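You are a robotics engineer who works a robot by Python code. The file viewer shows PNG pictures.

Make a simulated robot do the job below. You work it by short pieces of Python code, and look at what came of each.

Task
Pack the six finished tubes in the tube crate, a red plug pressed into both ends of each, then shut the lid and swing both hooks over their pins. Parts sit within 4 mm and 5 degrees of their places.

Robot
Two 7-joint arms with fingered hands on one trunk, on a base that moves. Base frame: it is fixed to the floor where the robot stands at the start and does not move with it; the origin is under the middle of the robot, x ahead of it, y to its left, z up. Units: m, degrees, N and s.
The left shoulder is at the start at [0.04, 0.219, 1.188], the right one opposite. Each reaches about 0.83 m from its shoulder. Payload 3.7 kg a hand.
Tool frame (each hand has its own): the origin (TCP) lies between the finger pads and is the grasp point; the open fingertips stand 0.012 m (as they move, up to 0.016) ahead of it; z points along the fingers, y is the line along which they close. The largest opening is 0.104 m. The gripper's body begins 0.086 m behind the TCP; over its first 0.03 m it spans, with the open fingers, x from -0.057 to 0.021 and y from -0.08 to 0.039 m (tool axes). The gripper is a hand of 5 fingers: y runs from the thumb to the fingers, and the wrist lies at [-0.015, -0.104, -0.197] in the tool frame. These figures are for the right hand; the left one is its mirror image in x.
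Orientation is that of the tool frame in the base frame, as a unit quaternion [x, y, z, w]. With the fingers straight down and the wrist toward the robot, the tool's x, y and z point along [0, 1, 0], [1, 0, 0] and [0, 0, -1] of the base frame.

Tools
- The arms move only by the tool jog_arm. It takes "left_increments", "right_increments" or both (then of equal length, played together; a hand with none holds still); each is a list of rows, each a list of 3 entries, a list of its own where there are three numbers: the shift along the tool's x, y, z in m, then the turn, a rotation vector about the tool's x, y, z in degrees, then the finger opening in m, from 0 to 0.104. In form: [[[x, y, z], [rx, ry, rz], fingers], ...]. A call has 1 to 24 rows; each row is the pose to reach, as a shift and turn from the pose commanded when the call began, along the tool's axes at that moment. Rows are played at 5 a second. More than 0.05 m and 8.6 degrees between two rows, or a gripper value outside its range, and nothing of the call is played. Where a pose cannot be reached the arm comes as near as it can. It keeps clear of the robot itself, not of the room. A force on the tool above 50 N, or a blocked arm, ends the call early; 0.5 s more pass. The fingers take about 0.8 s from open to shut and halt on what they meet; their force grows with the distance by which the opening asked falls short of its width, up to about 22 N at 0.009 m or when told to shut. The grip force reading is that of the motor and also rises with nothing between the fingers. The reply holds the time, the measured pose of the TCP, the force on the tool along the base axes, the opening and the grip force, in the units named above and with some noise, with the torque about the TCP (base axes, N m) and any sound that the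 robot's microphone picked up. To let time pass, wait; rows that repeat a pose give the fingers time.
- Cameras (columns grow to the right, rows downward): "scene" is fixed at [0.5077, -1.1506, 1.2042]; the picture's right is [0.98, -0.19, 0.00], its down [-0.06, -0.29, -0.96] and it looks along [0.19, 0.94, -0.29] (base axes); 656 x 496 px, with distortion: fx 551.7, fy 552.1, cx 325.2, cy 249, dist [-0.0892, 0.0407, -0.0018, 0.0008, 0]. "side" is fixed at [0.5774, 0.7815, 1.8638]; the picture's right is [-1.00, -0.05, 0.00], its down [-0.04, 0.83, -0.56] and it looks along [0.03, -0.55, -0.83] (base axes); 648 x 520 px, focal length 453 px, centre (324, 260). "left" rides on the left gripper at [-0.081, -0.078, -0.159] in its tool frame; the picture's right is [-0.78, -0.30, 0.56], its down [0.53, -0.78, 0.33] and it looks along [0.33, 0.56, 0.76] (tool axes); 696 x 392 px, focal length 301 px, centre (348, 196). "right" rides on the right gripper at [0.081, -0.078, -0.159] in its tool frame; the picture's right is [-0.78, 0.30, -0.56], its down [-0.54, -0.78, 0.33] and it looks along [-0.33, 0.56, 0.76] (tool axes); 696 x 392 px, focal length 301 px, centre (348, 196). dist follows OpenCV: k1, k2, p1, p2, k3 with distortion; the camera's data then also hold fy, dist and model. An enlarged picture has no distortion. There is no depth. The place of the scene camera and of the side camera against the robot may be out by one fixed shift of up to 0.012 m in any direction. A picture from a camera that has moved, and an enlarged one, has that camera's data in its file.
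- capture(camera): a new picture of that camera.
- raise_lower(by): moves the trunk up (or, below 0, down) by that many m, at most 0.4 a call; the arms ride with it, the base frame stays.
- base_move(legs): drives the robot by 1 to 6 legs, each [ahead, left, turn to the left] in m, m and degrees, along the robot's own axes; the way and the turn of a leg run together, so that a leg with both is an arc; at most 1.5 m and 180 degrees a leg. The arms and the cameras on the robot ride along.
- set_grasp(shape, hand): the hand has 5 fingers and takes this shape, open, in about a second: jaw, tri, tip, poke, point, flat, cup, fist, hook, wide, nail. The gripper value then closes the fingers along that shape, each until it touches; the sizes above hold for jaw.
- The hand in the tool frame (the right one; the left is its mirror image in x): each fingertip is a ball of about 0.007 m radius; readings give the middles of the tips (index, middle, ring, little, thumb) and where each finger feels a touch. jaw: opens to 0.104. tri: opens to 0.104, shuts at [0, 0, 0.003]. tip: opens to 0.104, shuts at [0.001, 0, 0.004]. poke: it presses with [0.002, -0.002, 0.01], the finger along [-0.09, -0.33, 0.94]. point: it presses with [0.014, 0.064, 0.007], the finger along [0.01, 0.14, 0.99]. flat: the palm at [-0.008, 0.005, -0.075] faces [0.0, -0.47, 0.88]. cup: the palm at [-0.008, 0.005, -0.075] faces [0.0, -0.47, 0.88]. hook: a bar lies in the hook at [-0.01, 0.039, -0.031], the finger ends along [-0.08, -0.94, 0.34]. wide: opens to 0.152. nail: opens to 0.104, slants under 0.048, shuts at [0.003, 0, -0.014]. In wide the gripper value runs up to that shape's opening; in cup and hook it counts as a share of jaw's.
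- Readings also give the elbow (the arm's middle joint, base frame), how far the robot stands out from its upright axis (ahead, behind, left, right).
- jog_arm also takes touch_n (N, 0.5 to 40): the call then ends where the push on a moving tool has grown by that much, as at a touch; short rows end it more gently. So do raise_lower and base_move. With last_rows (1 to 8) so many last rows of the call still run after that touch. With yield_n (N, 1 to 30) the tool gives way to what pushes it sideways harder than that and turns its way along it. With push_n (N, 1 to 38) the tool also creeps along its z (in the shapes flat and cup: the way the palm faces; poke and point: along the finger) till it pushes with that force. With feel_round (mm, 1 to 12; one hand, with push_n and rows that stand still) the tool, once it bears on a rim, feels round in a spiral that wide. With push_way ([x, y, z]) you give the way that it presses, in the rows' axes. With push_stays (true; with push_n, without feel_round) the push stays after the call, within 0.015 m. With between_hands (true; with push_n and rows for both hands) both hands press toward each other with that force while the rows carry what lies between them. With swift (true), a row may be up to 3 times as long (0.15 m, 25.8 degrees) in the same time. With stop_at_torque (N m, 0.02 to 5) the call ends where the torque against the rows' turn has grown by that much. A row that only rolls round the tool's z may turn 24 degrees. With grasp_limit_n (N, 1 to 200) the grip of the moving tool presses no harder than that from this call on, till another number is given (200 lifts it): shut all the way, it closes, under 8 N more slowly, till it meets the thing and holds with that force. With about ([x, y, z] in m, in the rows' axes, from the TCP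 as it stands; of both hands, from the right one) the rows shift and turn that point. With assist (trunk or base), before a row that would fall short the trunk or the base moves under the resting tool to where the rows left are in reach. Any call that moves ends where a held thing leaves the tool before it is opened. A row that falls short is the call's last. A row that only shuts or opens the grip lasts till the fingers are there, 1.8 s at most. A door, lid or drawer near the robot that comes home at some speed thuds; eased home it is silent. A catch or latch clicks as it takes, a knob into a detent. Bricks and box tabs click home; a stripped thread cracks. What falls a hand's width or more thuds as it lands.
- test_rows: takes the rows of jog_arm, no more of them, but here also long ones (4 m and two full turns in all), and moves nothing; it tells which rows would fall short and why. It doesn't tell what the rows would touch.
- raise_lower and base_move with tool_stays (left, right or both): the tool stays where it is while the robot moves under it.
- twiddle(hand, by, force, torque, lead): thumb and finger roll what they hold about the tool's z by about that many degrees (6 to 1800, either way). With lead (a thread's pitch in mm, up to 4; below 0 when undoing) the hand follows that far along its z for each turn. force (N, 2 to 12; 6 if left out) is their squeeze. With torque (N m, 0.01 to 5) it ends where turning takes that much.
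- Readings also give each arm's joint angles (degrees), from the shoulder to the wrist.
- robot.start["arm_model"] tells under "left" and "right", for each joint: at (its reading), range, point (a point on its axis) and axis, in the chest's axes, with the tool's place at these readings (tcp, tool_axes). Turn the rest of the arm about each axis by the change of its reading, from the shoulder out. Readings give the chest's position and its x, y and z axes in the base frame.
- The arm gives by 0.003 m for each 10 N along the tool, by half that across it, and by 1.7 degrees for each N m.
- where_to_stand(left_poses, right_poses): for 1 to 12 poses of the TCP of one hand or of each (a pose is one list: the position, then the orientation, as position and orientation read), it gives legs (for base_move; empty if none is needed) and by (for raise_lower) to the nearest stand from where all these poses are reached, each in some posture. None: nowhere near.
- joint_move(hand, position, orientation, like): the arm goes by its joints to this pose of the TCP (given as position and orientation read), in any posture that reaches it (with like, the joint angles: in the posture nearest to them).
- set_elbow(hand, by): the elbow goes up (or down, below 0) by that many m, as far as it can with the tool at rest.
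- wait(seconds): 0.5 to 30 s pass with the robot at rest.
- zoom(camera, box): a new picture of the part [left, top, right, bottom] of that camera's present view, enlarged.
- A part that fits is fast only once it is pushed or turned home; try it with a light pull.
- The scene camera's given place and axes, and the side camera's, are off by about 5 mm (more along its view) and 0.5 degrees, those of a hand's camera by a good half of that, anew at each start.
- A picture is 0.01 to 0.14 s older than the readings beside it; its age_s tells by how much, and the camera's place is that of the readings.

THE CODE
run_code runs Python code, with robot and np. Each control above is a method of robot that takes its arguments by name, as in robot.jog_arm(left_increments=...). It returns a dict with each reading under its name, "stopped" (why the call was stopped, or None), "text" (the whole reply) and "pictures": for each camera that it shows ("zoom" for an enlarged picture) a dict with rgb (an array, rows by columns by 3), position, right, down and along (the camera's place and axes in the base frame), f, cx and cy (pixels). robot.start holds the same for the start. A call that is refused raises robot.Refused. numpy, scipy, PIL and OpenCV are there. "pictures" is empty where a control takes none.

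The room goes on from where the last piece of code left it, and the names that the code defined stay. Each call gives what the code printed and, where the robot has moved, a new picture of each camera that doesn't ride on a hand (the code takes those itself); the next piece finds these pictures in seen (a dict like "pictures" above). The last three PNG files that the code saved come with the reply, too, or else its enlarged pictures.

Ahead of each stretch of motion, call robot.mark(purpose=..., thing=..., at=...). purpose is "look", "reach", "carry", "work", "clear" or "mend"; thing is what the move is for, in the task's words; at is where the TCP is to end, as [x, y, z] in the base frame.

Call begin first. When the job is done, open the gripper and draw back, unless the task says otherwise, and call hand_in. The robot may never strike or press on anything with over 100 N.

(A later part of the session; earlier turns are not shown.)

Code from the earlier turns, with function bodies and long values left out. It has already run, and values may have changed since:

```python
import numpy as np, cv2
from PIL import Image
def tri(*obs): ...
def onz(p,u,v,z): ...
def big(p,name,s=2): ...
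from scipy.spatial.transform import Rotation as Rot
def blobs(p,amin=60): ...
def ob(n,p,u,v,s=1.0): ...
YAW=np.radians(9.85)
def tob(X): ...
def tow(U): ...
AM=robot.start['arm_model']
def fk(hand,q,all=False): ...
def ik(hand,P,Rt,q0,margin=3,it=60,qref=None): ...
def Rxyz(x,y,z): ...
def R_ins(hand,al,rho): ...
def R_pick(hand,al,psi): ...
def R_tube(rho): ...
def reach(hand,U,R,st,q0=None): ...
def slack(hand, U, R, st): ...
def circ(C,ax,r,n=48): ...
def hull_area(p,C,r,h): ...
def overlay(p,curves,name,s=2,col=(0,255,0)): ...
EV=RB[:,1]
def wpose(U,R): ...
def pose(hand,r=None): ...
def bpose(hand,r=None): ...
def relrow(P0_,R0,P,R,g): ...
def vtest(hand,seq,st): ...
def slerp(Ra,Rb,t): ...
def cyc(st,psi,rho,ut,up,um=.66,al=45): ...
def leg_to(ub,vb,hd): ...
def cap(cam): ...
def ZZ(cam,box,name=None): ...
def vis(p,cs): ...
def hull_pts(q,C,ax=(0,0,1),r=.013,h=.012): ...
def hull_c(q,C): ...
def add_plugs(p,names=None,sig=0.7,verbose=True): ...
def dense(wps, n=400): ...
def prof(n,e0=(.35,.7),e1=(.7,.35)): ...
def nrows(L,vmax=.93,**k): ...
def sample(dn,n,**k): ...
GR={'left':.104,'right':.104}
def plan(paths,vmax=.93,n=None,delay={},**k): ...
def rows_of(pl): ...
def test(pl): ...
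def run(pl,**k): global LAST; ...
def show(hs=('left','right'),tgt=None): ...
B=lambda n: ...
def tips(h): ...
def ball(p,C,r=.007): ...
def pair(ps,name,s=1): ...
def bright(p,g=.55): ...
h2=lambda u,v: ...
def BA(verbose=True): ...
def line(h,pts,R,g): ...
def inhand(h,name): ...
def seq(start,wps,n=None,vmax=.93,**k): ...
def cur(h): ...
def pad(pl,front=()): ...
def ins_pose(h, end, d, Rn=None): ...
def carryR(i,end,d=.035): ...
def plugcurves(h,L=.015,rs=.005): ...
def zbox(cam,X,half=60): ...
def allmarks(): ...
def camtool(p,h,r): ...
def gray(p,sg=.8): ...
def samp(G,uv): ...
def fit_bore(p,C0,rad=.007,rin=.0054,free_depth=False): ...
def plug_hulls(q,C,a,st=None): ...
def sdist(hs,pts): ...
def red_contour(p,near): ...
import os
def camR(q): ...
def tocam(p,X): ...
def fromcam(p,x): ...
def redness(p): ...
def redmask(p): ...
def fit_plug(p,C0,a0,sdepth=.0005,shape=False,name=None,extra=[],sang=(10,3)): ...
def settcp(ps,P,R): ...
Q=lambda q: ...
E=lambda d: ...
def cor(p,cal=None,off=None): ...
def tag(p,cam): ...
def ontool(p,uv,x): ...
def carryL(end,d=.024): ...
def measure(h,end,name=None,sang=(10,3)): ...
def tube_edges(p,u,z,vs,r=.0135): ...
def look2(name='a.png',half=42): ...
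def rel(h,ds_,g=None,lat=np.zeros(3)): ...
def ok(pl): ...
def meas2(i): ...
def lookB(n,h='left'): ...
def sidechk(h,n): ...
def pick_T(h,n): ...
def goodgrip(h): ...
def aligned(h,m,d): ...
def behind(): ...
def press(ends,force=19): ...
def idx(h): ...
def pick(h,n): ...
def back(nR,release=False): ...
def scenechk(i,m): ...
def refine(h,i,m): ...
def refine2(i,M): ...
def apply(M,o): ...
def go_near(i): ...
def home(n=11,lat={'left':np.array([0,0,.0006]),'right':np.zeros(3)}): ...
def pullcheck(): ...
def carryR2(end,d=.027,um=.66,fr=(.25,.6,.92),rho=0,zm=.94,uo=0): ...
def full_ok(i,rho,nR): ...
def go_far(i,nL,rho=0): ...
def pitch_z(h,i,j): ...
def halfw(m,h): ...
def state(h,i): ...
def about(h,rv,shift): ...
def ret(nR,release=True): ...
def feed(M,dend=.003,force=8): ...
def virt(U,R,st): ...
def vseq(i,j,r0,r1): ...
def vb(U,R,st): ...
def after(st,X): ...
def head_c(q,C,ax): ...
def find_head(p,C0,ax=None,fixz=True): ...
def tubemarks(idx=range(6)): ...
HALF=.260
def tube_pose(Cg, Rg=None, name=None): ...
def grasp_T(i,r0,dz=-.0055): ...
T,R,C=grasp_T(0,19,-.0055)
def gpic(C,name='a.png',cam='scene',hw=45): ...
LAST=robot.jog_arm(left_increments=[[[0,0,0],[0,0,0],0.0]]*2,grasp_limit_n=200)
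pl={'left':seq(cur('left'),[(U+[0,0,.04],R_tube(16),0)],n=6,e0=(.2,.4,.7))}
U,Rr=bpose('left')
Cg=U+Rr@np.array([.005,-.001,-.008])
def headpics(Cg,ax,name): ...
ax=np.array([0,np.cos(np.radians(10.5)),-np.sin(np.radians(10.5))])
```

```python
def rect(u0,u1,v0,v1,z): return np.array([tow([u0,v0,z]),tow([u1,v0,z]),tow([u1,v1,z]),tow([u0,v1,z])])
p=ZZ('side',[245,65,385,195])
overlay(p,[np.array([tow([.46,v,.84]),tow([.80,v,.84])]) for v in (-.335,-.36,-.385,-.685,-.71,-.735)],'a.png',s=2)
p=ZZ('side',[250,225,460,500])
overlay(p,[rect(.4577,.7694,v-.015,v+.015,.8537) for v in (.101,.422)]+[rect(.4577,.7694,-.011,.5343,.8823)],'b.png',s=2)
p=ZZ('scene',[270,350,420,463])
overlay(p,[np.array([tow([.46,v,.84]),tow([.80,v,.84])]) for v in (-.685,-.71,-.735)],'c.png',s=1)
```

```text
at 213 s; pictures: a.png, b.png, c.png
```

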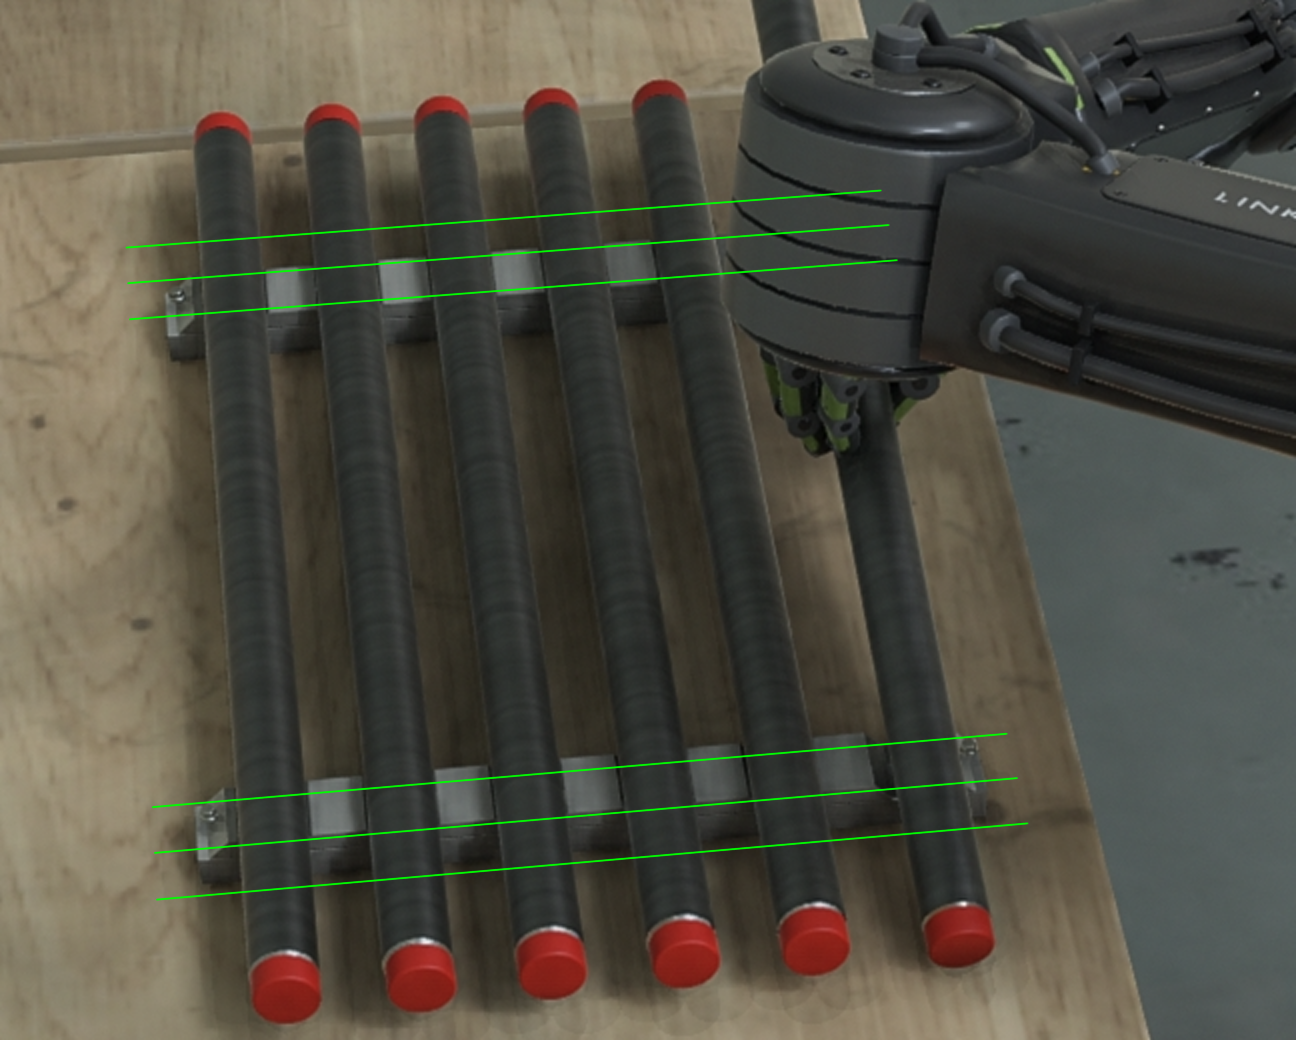

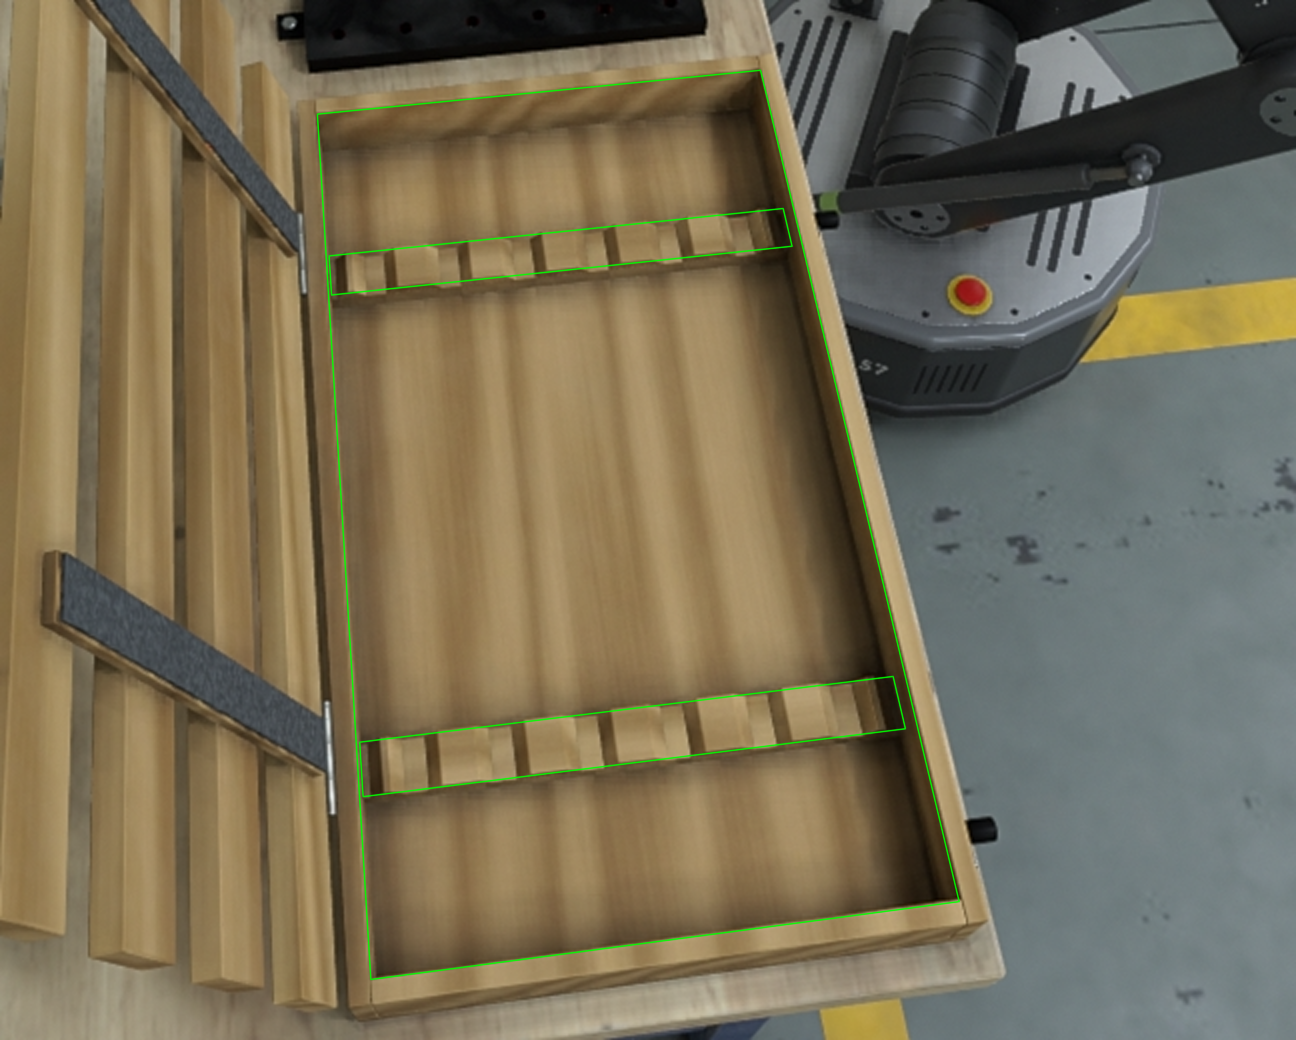

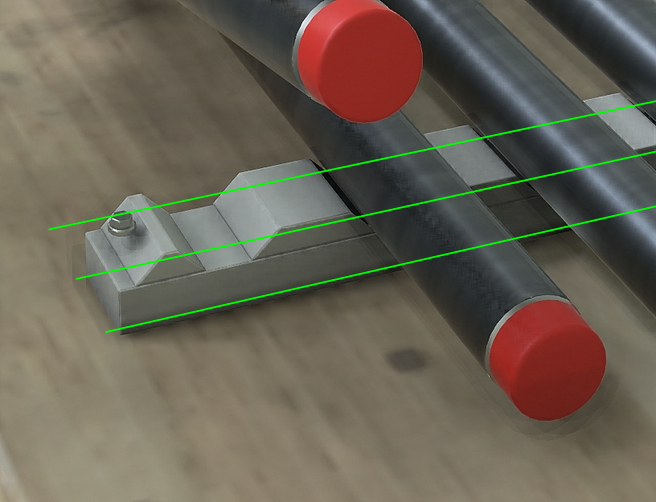

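```python
D=.197
def chest_pose(U,R,st):
    ub,vb,hd,zc=st;Rh=Rot.from_euler('z',hd,degrees=True).as_matrix()
    return (np.array(U)-[ub,vb,zc])@Rh,Rh.T@R
rngL=np.array(AM['left']['range'])
def best_margin(hand,P,Rt,n=14,seed=0,qs=None):
    rng=np.array(AM[hand]['range']);out=[];rs=np.random.RandomState(seed)
    for q0 in qs:
        q,e=ik(hand,P,Rt,q0,margin=0)
        if e<1e-3:
            m=np.minimum(q-rng[:,0],rng[:,1]-q);pts=fk(hand,q,True)[2]
            out.append((m.min(),q.round(),pts[3].round(2)))
    return sorted(out,key=lambda x:-x[0])
qs=[np.array([a,b,c,90,d,e,f]) for a,b,c,d,e,f in [(40,40,-60,60,-40,40),(20,70,-60,90,-30,20),(60,20,-80,60,-70,90),(20,100,-50,110,-20,0),(16,137,-44,123,-15,-1),(30,30,-40,30,-50,30),(89,8,-101,56,-101,126)]]
for st in [(.10,0,0,1.135),(.12,0,0,1.135),(.12,0,0,1.08),(.12,0,0,1.2),(.07,0,0,1.135)]:
    print(st)
    for u,z,r in [(.502,.842,19),(.752,.842,19),(.752,.93,19),(.4885,.855,-22),(.4885,.94,-22),(.7385,.855,20),(.5385,.86,5)]:
        P,Rt=chest_pose([u,D,z],R_tube(r),st);o=best_margin('left',P,Rt,qs=qs)
        print('  ',u,z,r,[(round(a),list(map(int,b)),list(c)) for a,b,c in o[:2]])
```

```text
(0.1, 0, 0, 1.135)
   0.502 0.842 19 [(4, [4, 45, -31, 140, -2, -76, 54], [np.float64(0.07), np.float64(0.44), np.float64(-0.23)]), (4, [21, 57, -52, 140, -2, -77, 71], [np.float64(0.12), np.float64(0.48), np.float64(-0.17)])]
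   0.752 0.842 19 [(58, [52, 35, -58, 86, 18, -55, 53], [np.float64(0.26), np.float64(0.39), np.float64(-0.16)]), (58, [70, 40, -86, 86, 22, -49, 72], [np.float64(0.28), np.float64(0.41), np.float64(-0.08)])]
   0.752 0.93 19 [(52, [78, 42, -83, 92, 33, -56, 64], [np.float64(0.28), np.float64(0.42), np.float64(-0.05)]), (51, [62, 38, -58, 92, 27, -64, 50], [np.float64(0.27), np.float64(0.4), np.float64(-0.11)])]
   0.4885 0.855 -22 [(22, [91, 55, -104, 122, 70, -73, 70], [np.float64(0.23), np.float64(0.47), np.float64(0.0)]), (22, [72, 56, -81, 122, 65, -84, 66], [np.float64(0.22), np.float64(0.47), np.float64(-0.06)])]
   0.4885 0.94 -22 [(21, [98, 56, -95, 123, 81, -84, 67], [np.float64(0.23), np.float64(0.47), np.float64(0.03)]), (21, [81, 55, -74, 123, 77, -94, 65], [np.float64(0.23), np.float64(0.47), np.float64(-0.02)])]
   0.7385 0.855 20 [(52, [51, 38, -57, 92, 17, -57, 54], [np.float64(0.25), np.float64(0.4), np.float64(-0.15)]), (52, [71, 43, -86, 92, 21, -52, 74], [np.float64(0.27), np.float64(0.42), np.float64(-0.08)])]
   0.5385 0.86 5 [(14, [34, 50, -45, 130, 26, -86, 57], [np.float64(0.17), np.float64(0.45), np.float64(-0.17)]), (14, [45, 55, -58, 130, 29, -82, 66], [np.float64(0.18), np.float64(0.47), np.float64(-0.13)])]
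(0.12, 0, 0, 1.135)
   0.502 0.842 19 [(0, [1, 46, -31, 144, -4, -77, 55], [np.float64(0.06), np.float64(0.44), np.float64(-0.23)]), (0, [18, 59, -52, 144, -4, -78, 72], [np.float64(0.11), np.float64(0.48), np.float64(-0.17)])]
   0.752 0.842 19 [(52, [50, 38, -57, 92, 17, -57, 55], [np.float64(0.24), np.float64(0.4), np.float64(-0.16)]), (52, [42, 33, -44, 92, 14, -59, 44], [np.float64(0.23), np.float64(0.38), np.float64(-0.19)])]
   0.752 0.93 19 [(47, [59, 40, -56, 97, 26, -66, 51], [np.float64(0.26), np.float64(0.41), np.float64(-0.12)]), (47, [78, 45, -83, 97, 32, -58, 67], [np.float64(0.27), np.float64(0.43), np.float64(-0.05)])]
   0.4885 0.855 -22 [(18, [54, 54, -61, 126, 60, -94, 63], [np.float64(0.21), np.float64(0.47), np.float64(-0.11)]), (18, [52, 53, -58, 126, 59, -96, 62], [np.float64(0.2), np.float64(0.46), np.float64(-0.12)])]
   0.4885 0.94 -22 [(17, [81, 57, -74, 127, 77, -94, 68], [np.float64(0.22), np.float64(0.47), np.float64(-0.02)]), (17, [98, 58, -94, 127, 81, -84, 69], [np.float64(0.22), np.float64(0.48), np.float64(0.03)])]
   0.7385 0.855 20 [(47, [37, 30, -36, 97, 12, -63, 39], [np.float64(0.22), np.float64(0.37), np.float64(-0.21)]), (47, [49, 40, -56, 97, 16, -59, 56], [np.float64(0.24), np.float64(0.41), np.float64(-0.16)])]
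   0.5385 0.86 5 [(10, [23, 44, -33, 134, 22, -92, 50], [np.float64(0.15), np.float64(0.43), np.float64(-0.21)]), (10, [40, 56, -55, 134, 27, -84, 66], [np.float64(0.17), np.float64(0.47), np.float64(-0.14)])]
(0.12, 0, 0, 1.08)
   0.502 0.842 19 []
   0.752 0.842 19 [(48, [55, 39, -56, 96, 23, -63, 52], [np.float64(0.26), np.float64(0.41), np.float64(-0.14)]), (48, [75, 44, -85, 96, 28, -56, 70], [np.float64(0.27), np.float64(0.43), np.float64(-0.06)])]
   0.752 0.93 19 [(46, [83, 45, -80, 98, 39, -63, 62], [np.float64(0.27), np.float64(0.43), np.float64(-0.02)]), (44, [67, 40, -57, 98, 32, -71, 50], [np.float64(0.27), np.float64(0.41), np.float64(-0.09)])]
   0.4885 0.855 -22 [(17, [78, 57, -77, 127, 73, -91, 68], [np.float64(0.22), np.float64(0.48), np.float64(-0.03)]), (17, [96, 58, -98, 127, 77, -81, 71], [np.float64(0.22), np.float64(0.48), np.float64(0.02)])]
   0.4885 0.94 -22 [(19, [103, 57, -88, 125, 89, -91, 68], [np.float64(0.22), np.float64(0.47), np.float64(0.04)]), (14, [87, 55, -69, 125, 85, -101, 67], [np.float64(0.23), np.float64(0.47), np.float64(-0.0)])]
   0.7385 0.855 20 [(44, [55, 41, -56, 100, 22, -65, 53], [np.float64(0.25), np.float64(0.41), np.float64(-0.13)]), (44, [43, 31, -35, 100, 16, -70, 38], [np.float64(0.24), np.float64(0.37), np.float64(-0.19)])]
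   0.5385 0.86 5 [(7, [39, 50, -40, 137, 34, -96, 58], [np.float64(0.18), np.float64(0.45), np.float64(-0.15)]), (7, [49, 56, -52, 137, 37, -91, 65], [np.float64(0.19), np.float64(0.47), np.float64(-0.12)])]
(0.12, 0, 0, 1.2)
   0.502 0.842 19 [(10, [-8, 43, -32, 134, -14, -64, 57], [np.float64(0.02), np.float64(0.43), np.float64(-0.24)]), (10, [8, 55, -52, 134, -15, -69, 74], [np.float64(0.08), np.float64(0.47), np.float64(-0.19)])]
   0.752 0.842 19 [(59, [63, 39, -88, 85, 12, -46, 80], [np.float64(0.27), np.float64(0.41), np.float64(-0.12)]), (58, [44, 35, -58, 85, 10, -49, 58], [np.float64(0.23), np.float64(0.39), np.float64(-0.19)])]
   0.752 0.93 19 [(50, [40, 29, -36, 94, 14, -64, 38], [np.float64(0.23), np.float64(0.36), np.float64(-0.2)]), (50, [52, 38, -57, 94, 19, -60, 54], [np.float64(0.25), np.float64(0.4), np.float64(-0.15)])]
   0.4885 0.855 -22 [(22, [45, 53, -62, 122, 50, -88, 61], [np.float64(0.19), np.float64(0.46), np.float64(-0.14)]), (22, [47, 53, -64, 122, 50, -87, 62], [np.float64(0.19), np.float64(0.46), np.float64(-0.13)])]
   0.4885 0.94 -22 [(17, [57, 54, -59, 127, 63, -97, 64], [np.float64(0.21), np.float64(0.47), np.float64(-0.1)]), (17, [93, 57, -102, 127, 71, -77, 72], [np.float64(0.22), np.float64(0.48), np.float64(0.01)])]
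   0.7385 0.855 20 [(54, [36, 32, -45, 90, 7, -53, 49], [np.float64(0.21), np.float64(0.38), np.float64(-0.21)]), (54, [43, 37, -57, 90, 8, -52, 59], [np.float64(0.23), np.float64(0.4), np.float64(-0.18)])]
   0.5385 0.86 5 [(15, [14, 43, -35, 129, 13, -80, 50], [np.float64(0.11), np.float64(0.43), np.float64(-0.23)]), (15, [34, 55, -60, 129, 17, -75, 68], [np.float64(0.16), np.float64(0.47), np.float64(-0.16)])]
(0.07, 0, 0, 1.135)
   0.502 0.842 19 [(9, [35, 58, -63, 135, 2, -74, 76], [np.float64(0.15), np.float64(0.48), np.float64(-0.14)]), (9, [9, 43, -32, 135, 1, -75, 52], [np.float64(0.09), np.float64(0.43), np.float64(-0.23)])]
   0.752 0.842 19 [(59, [71, 36, -85, 77, 25, -45, 68], [np.float64(0.29), np.float64(0.39), np.float64(-0.09)]), (55, [56, 32, -60, 77, 20, -51, 50], [np.float64(0.27), np.float64(0.37), np.float64(-0.15)])]
   0.752 0.93 19 [(61, [79, 38, -82, 83, 35, -53, 60], [np.float64(0.29), np.float64(0.4), np.float64(-0.05)]), (55, [65, 34, -59, 83, 29, -60, 47], [np.float64(0.29), np.float64(0.38), np.float64(-0.11)])]
   0.4885 0.855 -22 [(29, [73, 53, -81, 115, 66, -83, 62], [np.float64(0.24), np.float64(0.46), np.float64(-0.06)]), (29, [91, 52, -103, 115, 72, -72, 66], [np.float64(0.25), np.float64(0.46), np.float64(0.0)])]
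   0.4885 0.94 -22 [(28, [98, 53, -95, 116, 82, -83, 63], [np.float64(0.24), np.float64(0.46), np.float64(0.03)]), (22, [82, 52, -75, 116, 76, -93, 61], [np.float64(0.24), np.float64(0.46), np.float64(-0.02)])]
   0.7385 0.855 20 [(61, [71, 39, -86, 83, 24, -48, 70], [np.float64(0.28), np.float64(0.4), np.float64(-0.08)]), (57, [55, 34, -59, 83, 19, -53, 52], [np.float64(0.27), np.float64(0.38), np.float64(-0.15)])]
   0.5385 0.86 5 [(20, [36, 46, -43, 124, 27, -85, 53], [np.float64(0.18), np.float64(0.44), np.float64(-0.18)]), (20, [29, 40, -34, 124, 24, -88, 46], [np.float64(0.17), np.float64(0.42), np.float64(-0.21)])]
at 213 s; pictures: none, as the robot has not moved
```

```python
Tb=np.array([.5040,-.5410,.8425])
robot.mark(purpose='mend',thing='first finished tube (too heavy for one hand: set it back in the rack)',at=list(map(float,tow(Tb))))
pl={'left':seq(cur('left'),[(Tb,R_tube(18.5),0)],n=7,e0=(.35,.7),e1=(.7,.4,.2))}
run(pl);show(('left',),pl);print(LAST['left_fingertips'],LAST['left_wrist_torque'])
tp_=tube_pose(np.array([.502,-.5377,.8478]),name='a.png')
```

```text
t 214.2 stopped: None {'left_touch': [[-0.006, 0.0113, 0.0012], [0.0096, 0.0116, 0.0005], [0.0274, 0.0121, -0.002], [0.0427, 0.0118, -0.0099], [-0.0005, -0.0139, -0.0016]]}
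left [ 0.5049 -0.5403  0.8435] F [  2.1  -1.1 -15.4] gap 0.0151 22.0 q [  87.   -2. -114.  106.   43. -111.  137.] elb [ 0.53 -0.33  1.11]
   err mm [0.9 0.7 1. ] deg [ 0.8   0.05 -0.1 ]
[[-0.0063, 0.014, 0.0026], [0.0107, 0.0149, 0.0037], [0.0268, 0.0166, -0.0004], [0.0419, 0.0147, -0.0121], [0.0002, -0.0173, 0.0027]] [0.33, 0.0, -0.22]
at 214 s; pictures: scene, side, a.png
```

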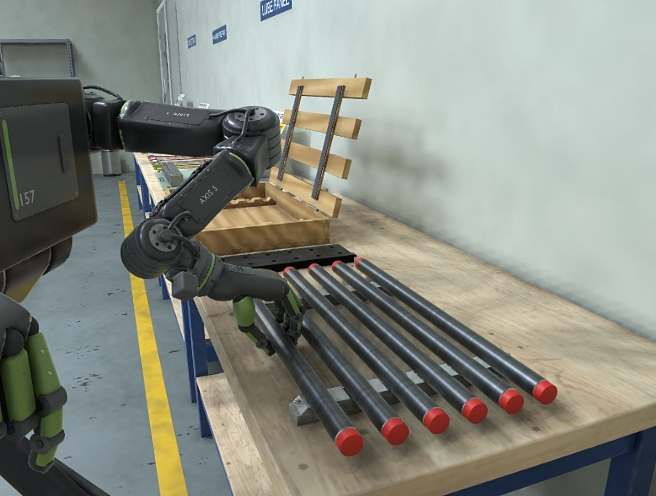

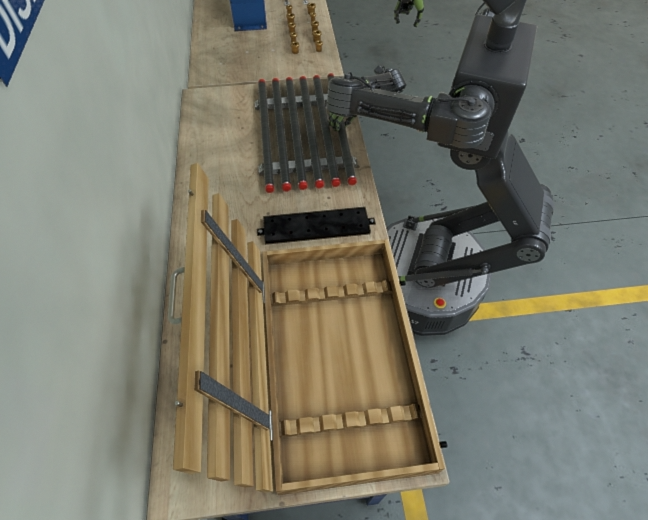

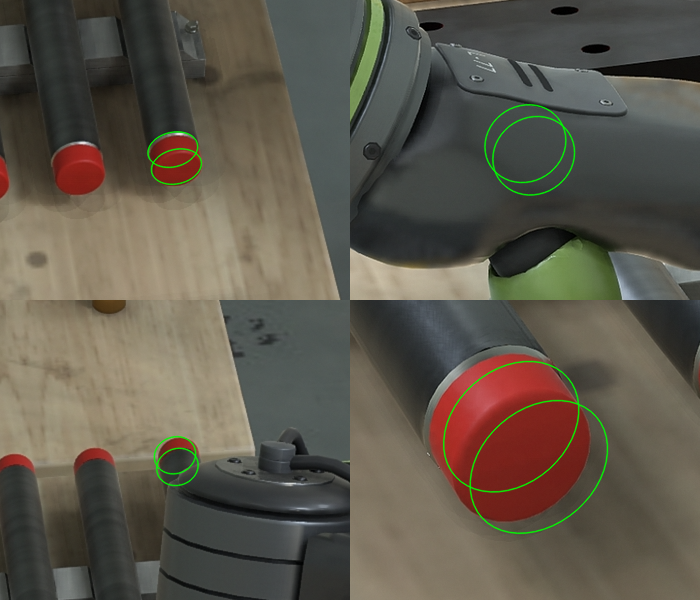

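```python
def base_b():
    x,y,h=LAST['robot x, y, heading'];return np.r_[tob([x,y,0])[:2],h-np.degrees(YAW)]
def before(st,U,R):
    b=base_b();Rn=Rot.from_euler('z',b[2]-st[2],degrees=True).as_matrix()
    return Rn@(np.array(U)-[st[0],st[1],0])+[b[0],b[1],0],Rn@R
SG={'left':1,'right':-1}
def two(C,rho,back=0,dz=-.006,g=.034,up=0):
    R=R_tube(rho);return {h:(np.array(C)+[0,SG[h]*D,up]-R@np.array([0,0,dz+back]),R,g) for h in SG}
UB=.04
C0=np.array([.502,-.5377,.8478]);ST3=(UB,-.5360,0)
rd=two(C0,19,back=.045,up=.03,g=.035)
rdn={h:(*before(ST3,*rd[h][:2]),.035) for h in SG};print(base_b(),{h:rdn[h][0] for h in SG})
U,Rr=bpose('left')
op=[(U,Rr,.033)]*3
ls=op+seq((U,Rr,.033),[(U-Rr[:,2]*.035+[0,0,.005],R_tube(17),.035),(U+[.01,.04,.075],slerp(R_tube(15),rdn['left'][1],.3),.035),rdn['left']])
rs=seq(cur('right'),[rdn['right']],n=len(ls))
pl={'left':ls,'right':rs};ok(pl)
print(leg_to(*ST3))
# predicted postures
for h in SG:
    q=np.array(LAST[h+'_joint angles']);b=base_b()
    for U_,R_,g in pl[h]:
        q,e=ik(h,*chest_pose(U_,R_,(*b,1.135)),q)
    print(h,q.round(),e,fk(h,q,True)[2][3])
```

```text
[  0.1212  -0.3352 -26.85  ] {'left': array([ 0.6103, -0.3639,  0.9147]), 'right': array([ 0.4324, -0.7154,  0.9147])}
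11 ['right hand would fall short: row 5, 6, 7, 8, 9, 10, 11 (row 5: joint 2, 5 at its end (1 is at the shoulder); short by 0.012 m and 1.0 degrees; another posture of the arm reaches the last pose; with assist the robot looks for a place from which the rows are in reach)']
[-0.032701889567467265, -0.21616592236861307, 26.85]
left [ 108.   56. -128.  138.   19.  -70.  104.] 5.199182582786582e-06 [0.2235 0.4725 0.0481]
right [-45. 144.   2. 137. 161.  56. -24.] 0.05769295303438012 [ 0.2343 -0.4049  0.1674]
at 214 s; pictures: scene, side
```

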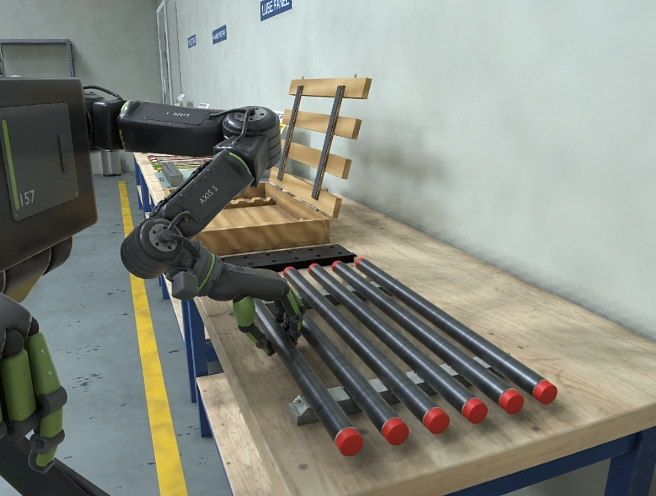

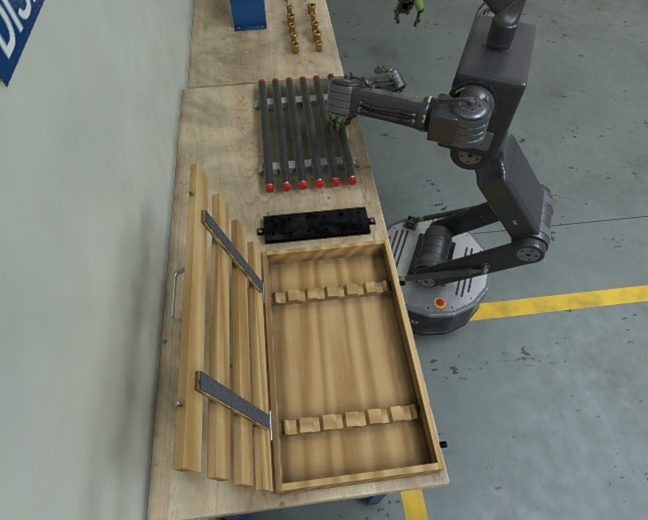

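```python
b=base_b();q0=np.array(LAST['right_joint angles'])
Pt,Rt=chest_pose(*rdn['right'][:2],(*b,1.135))
for seed in ([35,58,-63,135,8,-74,76],[55,65,-85,135,10,-70,90],[20,50,-45,135,8,-78,60]):
    qt,e=ik('right',Pt,Rt,seed);print(qt.round(),e,fk('right',qt,True)[2][3])
    for s in np.linspace(0,1,9):
        P,R_,pts,_=fk('right',q0+(qt-q0)*s,True)
        print('   ',after((*b,1.135),np.array(LAST['chest position'])+Rot.from_euler('z',LAST['robot x, y, heading'][2],degrees=True).as_matrix()@P).round(3),P.round(2),R_[:,2].round(2),pts[3].round(2))
```

```text
[ 46.  58. -57. 138.  18. -81.  70.] 0.00017241809770848643 [ 0.1745 -0.4804 -0.1177]
    [ 0.211 -0.887  0.985] [ 0.33 -0.45 -0.15] [ 0.   -0.01 -1.  ] [-0.01 -0.44  0.22]
    [ 0.209 -0.853  0.941] [ 0.31 -0.42 -0.19] [-0.11  0.07 -0.99] [-0.01 -0.48  0.18]
    [ 0.213 -0.824  0.904] [ 0.3  -0.39 -0.23] [-0.19  0.09 -0.98] [-0.   -0.51  0.13]
    [ 0.226 -0.801  0.875] [ 0.3  -0.37 -0.26] [-0.23  0.06 -0.97] [ 0.01 -0.53  0.08]
    [ 0.25  -0.784  0.855] [ 0.32 -0.34 -0.28] [-0.22  0.02 -0.98] [ 0.03 -0.54  0.03]
    [ 0.287 -0.77   0.846] [ 0.34 -0.31 -0.29] [-0.15 -0.02 -0.99] [ 0.06 -0.54 -0.01]
    [ 0.332 -0.756  0.852] [ 0.38 -0.28 -0.28] [-0.03 -0.05 -1.  ] [ 0.1  -0.53 -0.06]
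    [ 0.383 -0.738  0.875] [ 0.42 -0.24 -0.26] [ 0.13 -0.04 -0.99] [ 0.13 -0.51 -0.09]
    [ 0.432 -0.715  0.915] [ 0.45 -0.2  -0.22] [ 0.33  0.   -0.95] [ 0.17 -0.48 -0.12]
[ 66.  62. -80. 138.  19. -77.  81.] 0.00017347223359015574 [ 0.1895 -0.4908 -0.064 ]
    [ 0.211 -0.887  0.985] [ 0.33 -0.45 -0.15] [ 0.   -0.01 -1.  ] [-0.01 -0.44  0.22]
    [ 0.203 -0.857  0.943] [ 0.31 -0.43 -0.19] [-0.09  0.09 -0.99] [-0.02 -0.48  0.18]
    [ 0.204 -0.828  0.905] [ 0.3  -0.4  -0.23] [-0.17  0.14 -0.98] [-0.02 -0.51  0.13]
    [ 0.217 -0.805  0.875] [ 0.3  -0.38 -0.26] [-0.22  0.14 -0.97] [-0.   -0.52  0.08]
    [ 0.242 -0.786  0.854] [ 0.31 -0.35 -0.28] [-0.22  0.1  -0.97] [ 0.02 -0.53  0.03]
    [ 0.278 -0.771  0.844] [ 0.34 -0.32 -0.29] [-0.17  0.05 -0.98] [ 0.05 -0.54 -0.  ]
    [ 0.325 -0.757  0.849] [ 0.37 -0.28 -0.29] [-0.06  0.01 -1.  ] [ 0.1  -0.53 -0.03]
    [ 0.379 -0.74   0.873] [ 0.41 -0.25 -0.26] [ 0.11 -0.02 -0.99] [ 0.14 -0.51 -0.05]
    [ 0.432 -0.715  0.915] [ 0.45 -0.2  -0.22] [ 0.33  0.   -0.95] [ 0.19 -0.49 -0.06]
[ 30.  50. -39. 138.  16. -85.  57.] 0.0001815241131642123 [ 0.1582 -0.455  -0.175 ]
    [ 0.211 -0.887  0.985] [ 0.33 -0.45 -0.15] [ 0.   -0.01 -1.  ] [-0.01 -0.44  0.22]
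    [ 0.216 -0.847  0.938] [ 0.32 -0.41 -0.2 ] [-0.12  0.05 -0.99] [-0.   -0.48  0.17]
    [ 0.224 -0.815  0.9  ] [ 0.31 -0.38 -0.23] [-0.19  0.05 -0.98] [ 0.01 -0.51  0.12]
    [ 0.24  -0.791  0.872] [ 0.31 -0.35 -0.26] [-0.22  0.01 -0.98] [ 0.03 -0.53  0.07]
    [ 0.267 -0.773  0.853] [ 0.33 -0.32 -0.28] [-0.19 -0.03 -0.98] [ 0.05 -0.54  0.01]
    [ 0.304 -0.759  0.847] [ 0.35 -0.3  -0.29] [-0.1  -0.07 -0.99] [ 0.07 -0.53 -0.04]
    [ 0.348 -0.745  0.855] [ 0.39 -0.26 -0.28] [ 0.02 -0.07 -1.  ] [ 0.1  -0.52 -0.09]
    [ 0.393 -0.73   0.878] [ 0.42 -0.23 -0.26] [ 0.17 -0.05 -0.98] [ 0.13 -0.49 -0.14]
    [ 0.432 -0.715  0.915] [ 0.45 -0.2  -0.22] [ 0.33  0.   -0.95] [ 0.16 -0.45 -0.18]
at 214 s; pictures: none, as the robot has not moved
```

```python
robot.mark(purpose='mend',thing='first finished tube (let go, to grip it with both hands)',at=list(map(float,tow(rdn['left'][0]))))
pl={'left':ls}
run(pl);show(('left',),pl)
robot.mark(purpose='reach',thing='first finished tube, with both hands',at=list(map(float,tow(rdn['right'][0]))))
LAST=robot.set_grasp(shape='jaw',hand='right');GR['right']=.104
Rz=Rot.from_euler('z',YAW).as_matrix()
try:
    LAST=robot.joint_move(hand='right',position=list(map(float,tow(rdn['right'][0]))),orientation=list(map(float,Rot.from_matrix(Rz@rdn['right'][1]).as_quat())),like=[56,60,-68,138,18,-79,75])
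    show()
except robot.Refused as e: print('refused',e)
```

```text
t 218.2 stopped: None {}
left [ 0.6087 -0.3625  0.9094] F [ 0.4  0.  -0.6] gap 0.0348 0.1 q [ 103.   58. -124.  139.   17.  -72.  103.] elb [ 0.54 -0.01  1.17]
   err mm [-1.7  1.4 -5.3] deg [-0.73 -0.21  0.06]
t 223.1 stopped: None {}
left [ 0.6098 -0.3623  0.9106] F [-0.4  0.1 -0.4] gap 0.0348 0.0 q [ 103.   58. -124.  139.   17.  -72.  103.] elb [ 0.54 -0.01  1.17]
right [ 0.4329 -0.716   0.9141] F [-0.3  0.1  0.6] gap 0.0937 0.0 q [ 57.  62. -70. 139.  19. -79.  77.] elb [ 0.06 -0.85  1.05]
at 223 s; pictures: scene, side
```

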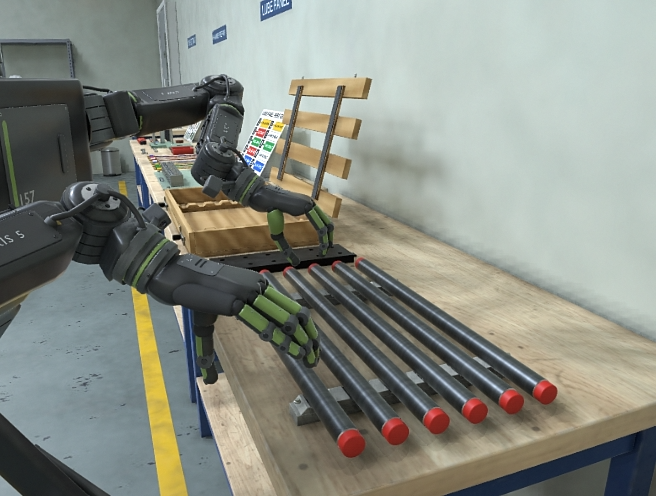

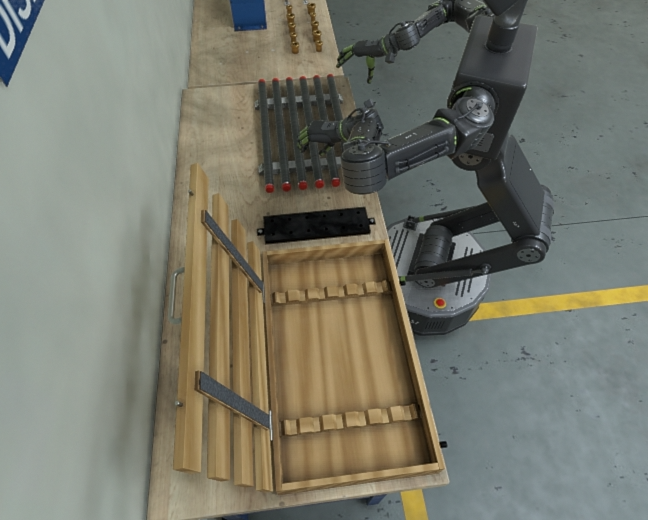

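```python
robot.mark(purpose='reach',thing='first finished tube, with both hands',at=list(map(float,tow(rd['left'][0]))))
LAST=robot.base_move(legs=[leg_to(*ST3)]);show();print(base_b(),LAST['chest position'])
def tipspic(name,cams=('scene','side'),hs=('left','right'),hw=30,extra=()):
    rows_=[]
    for cam in cams:
        ims=[]
        for h in hs:
            try:
                p=ZZ(cam,zbox(cam,pose(h)[0],hw*(1.5 if cam=='scene' else 1)));overlay(p,tips(h)+list(extra),'t.png',s=1);im=np.array(Image.open('t.png'))
                ims.append(cv2.resize(im,(640,500)))
            except Exception as e: ims.append(np.zeros((500,640,3),np.uint8))
        rows_.append(np.concatenate(ims,1))
    if os.path.exists('t.png'): os.remove('t.png')
    Image.fromarray(np.concatenate(rows_,0)).save(name)
tipspic('a.png',extra=[circ(tow(C0+[0,s*t,0]),EV,.013) for s in (1,-1) for t in (.254,.266)])
```

```text
t 226.2 stopped: None {}
left [ 0.488  -0.3396  0.909 ] F [0.  0.2 0.5] gap 0.0348 0.0 q [ 103.   58. -124.  139.   17.  -72.  103.] elb [ 0.26 -0.06  1.16]
right [ 0.4912 -0.7348  0.9135] F [ 0.5  1.  -0.7] gap 0.0937 0.1 q [ 57.  62. -70. 139.  19. -79.  77.] elb [ 0.23 -1.02  1.05]
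[ 0.0438 -0.5345  0.25  ] [0.1349, -0.5208, 1.135]
at 230 s; pictures: scene, side, a.png
```

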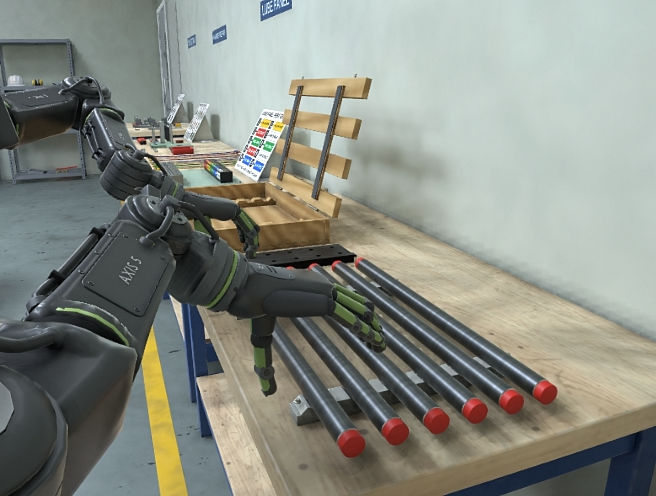

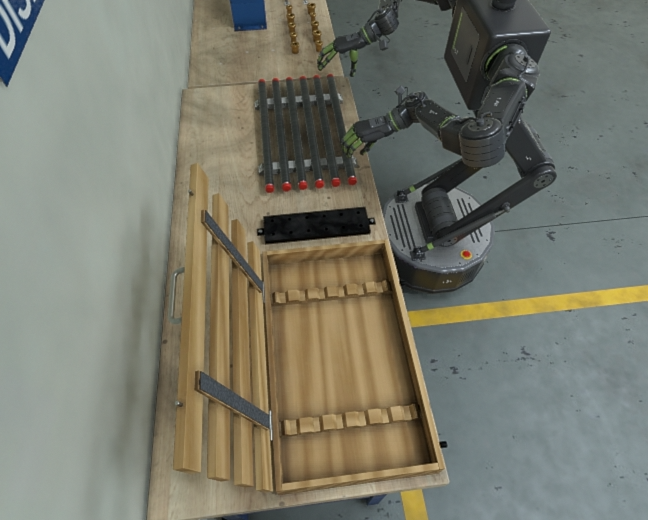

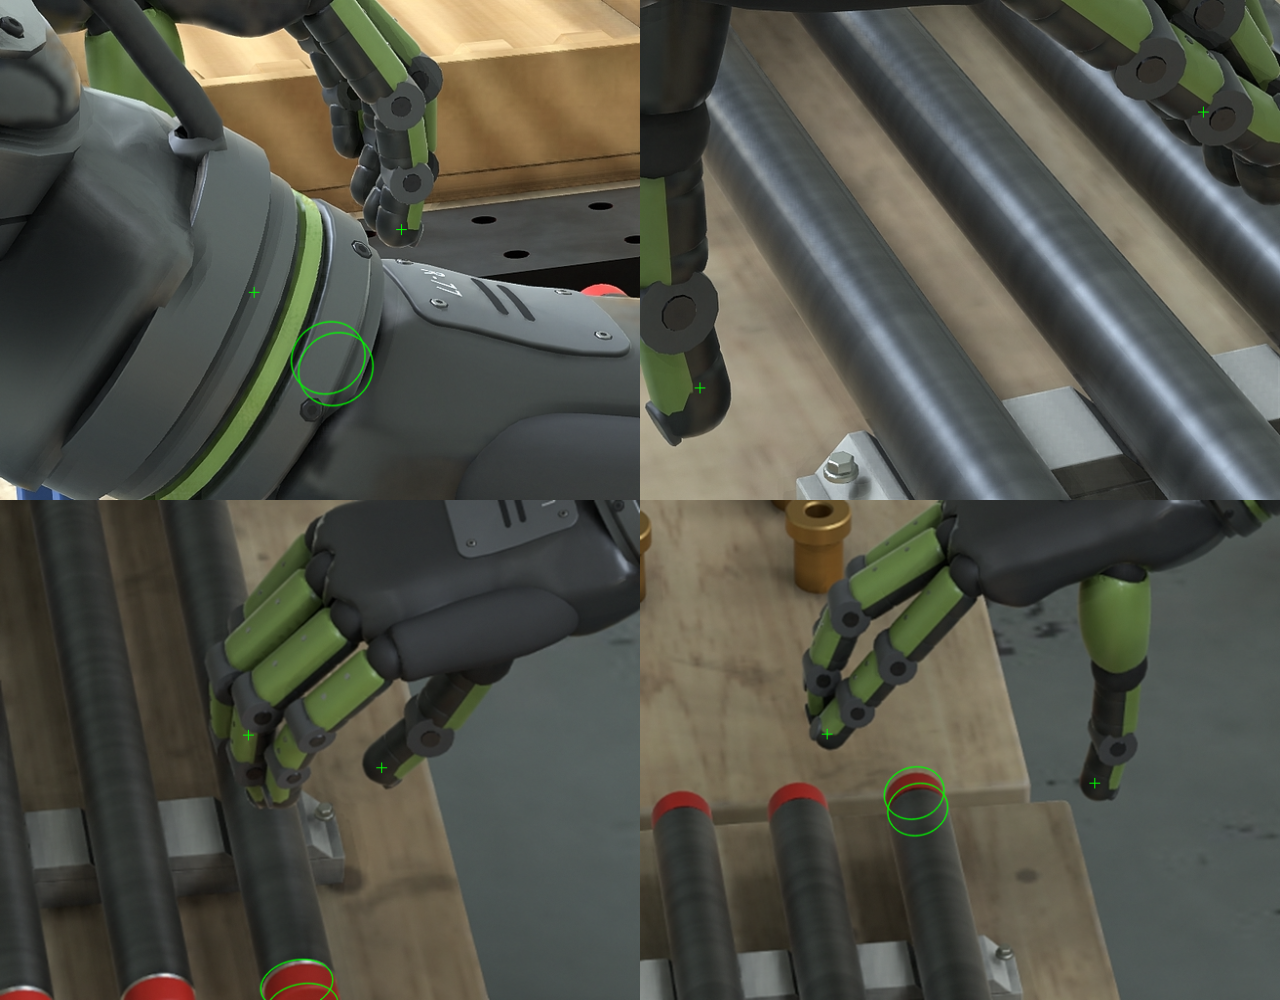

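```python
def ends_side(C):
    out=[]
    for s in (1,-1):
        H=tow(np.array(C)+[0,s*HALF,0]);p=ZZ('side',zbox('side',H,44));X,a,uv=find_head(p,H);out.append((tob(X),round(a,2)))
    return out
e=ends_side(C0);print(e)
C0=np.array([.502,e[0][0][1]-HALF,.8478]);print(C0)
def both(wps,**k):
    # wps: list of dicts hand->(U,R,g)
    return plan({h:[w[h] for w in wps] for h in SG},**k)
G0=two(C0,18,dz=-.006,g=.033)
pl=both([two(C0,18,back=.028,g=.035)],n=5)
if ok(pl):
    run(pl);show(tgt=pl)
    pl=both([G0],n=5);run(pl,touch_n=5);show(tgt=pl)
    for h in SG: U,Rr=bpose(h);print(h,'tube in tool',(C0-U)@Rr)
    tipspic('a.png',extra=[circ(tow(C0+[du,s*D,0]),EV,.0133) for s in (1,-1) for du in (0,.05)])
```

```text
[(array([ 0.5012, -0.2761,  0.8478]), np.float64(0.97)), (array([ 0.5025, -0.8089,  0.8478]), np.float64(0.26))]
[ 0.502  -0.5361  0.8478]
5 ['every row is in reach']
t 236.6 stopped: None {}
left [ 0.4949 -0.3402  0.8712] F [-0.4  0.3  0.7] gap 0.0348 0.1 q [  97.   55. -124.  134.   12.  -70.  105.] elb [ 0.27 -0.06  1.14]
   err mm [-0.3 -1.   2.5] deg [-0.06 -0.21  0.25]
right [ 0.4942 -0.7322  0.87  ] F [ 0.7 -0.3  0.5] gap 0.0345 0.2 q [ 51.  60. -73. 135.  11. -76.  79.] elb [ 0.23 -1.02  1.03]
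   err mm [-1.   0.9  1.3] deg [-0.26 -0.11  0.05]
t 238.5 stopped: None {'left_touch': [None, [0.0125, 0.0426, -0.0001], None, None, None], 'right_touch': [None, [-0.0107, 0.0418, 0.0004], None, None, None]}
left [ 0.5029 -0.3367  0.8428] F [-1.2  0.3  2.6] gap 0.0336 0.0 q [  92.   54. -125.  130.    8.  -68.  107.] elb [ 0.28 -0.07  1.13]
   err mm [-0.9  2.5  0.7] deg [-0.21  0.06 -0.19]
right [ 0.5055 -0.7352  0.8437] F [-1.6  0.9  3.2] gap 0.0329 0.1 q [ 48.  59. -74. 130.   7. -71.  80.] elb [ 0.22 -1.02  1.02]
   err mm [ 1.6 -2.1  1.6] deg [ 0.1  -0.22  0.27]
left tube in tool [-0.1995  0.0011 -0.0041]
right tube in tool [ 0.1991 -0.0012 -0.0043]
at 238 s; pictures: scene, side, a.png
```

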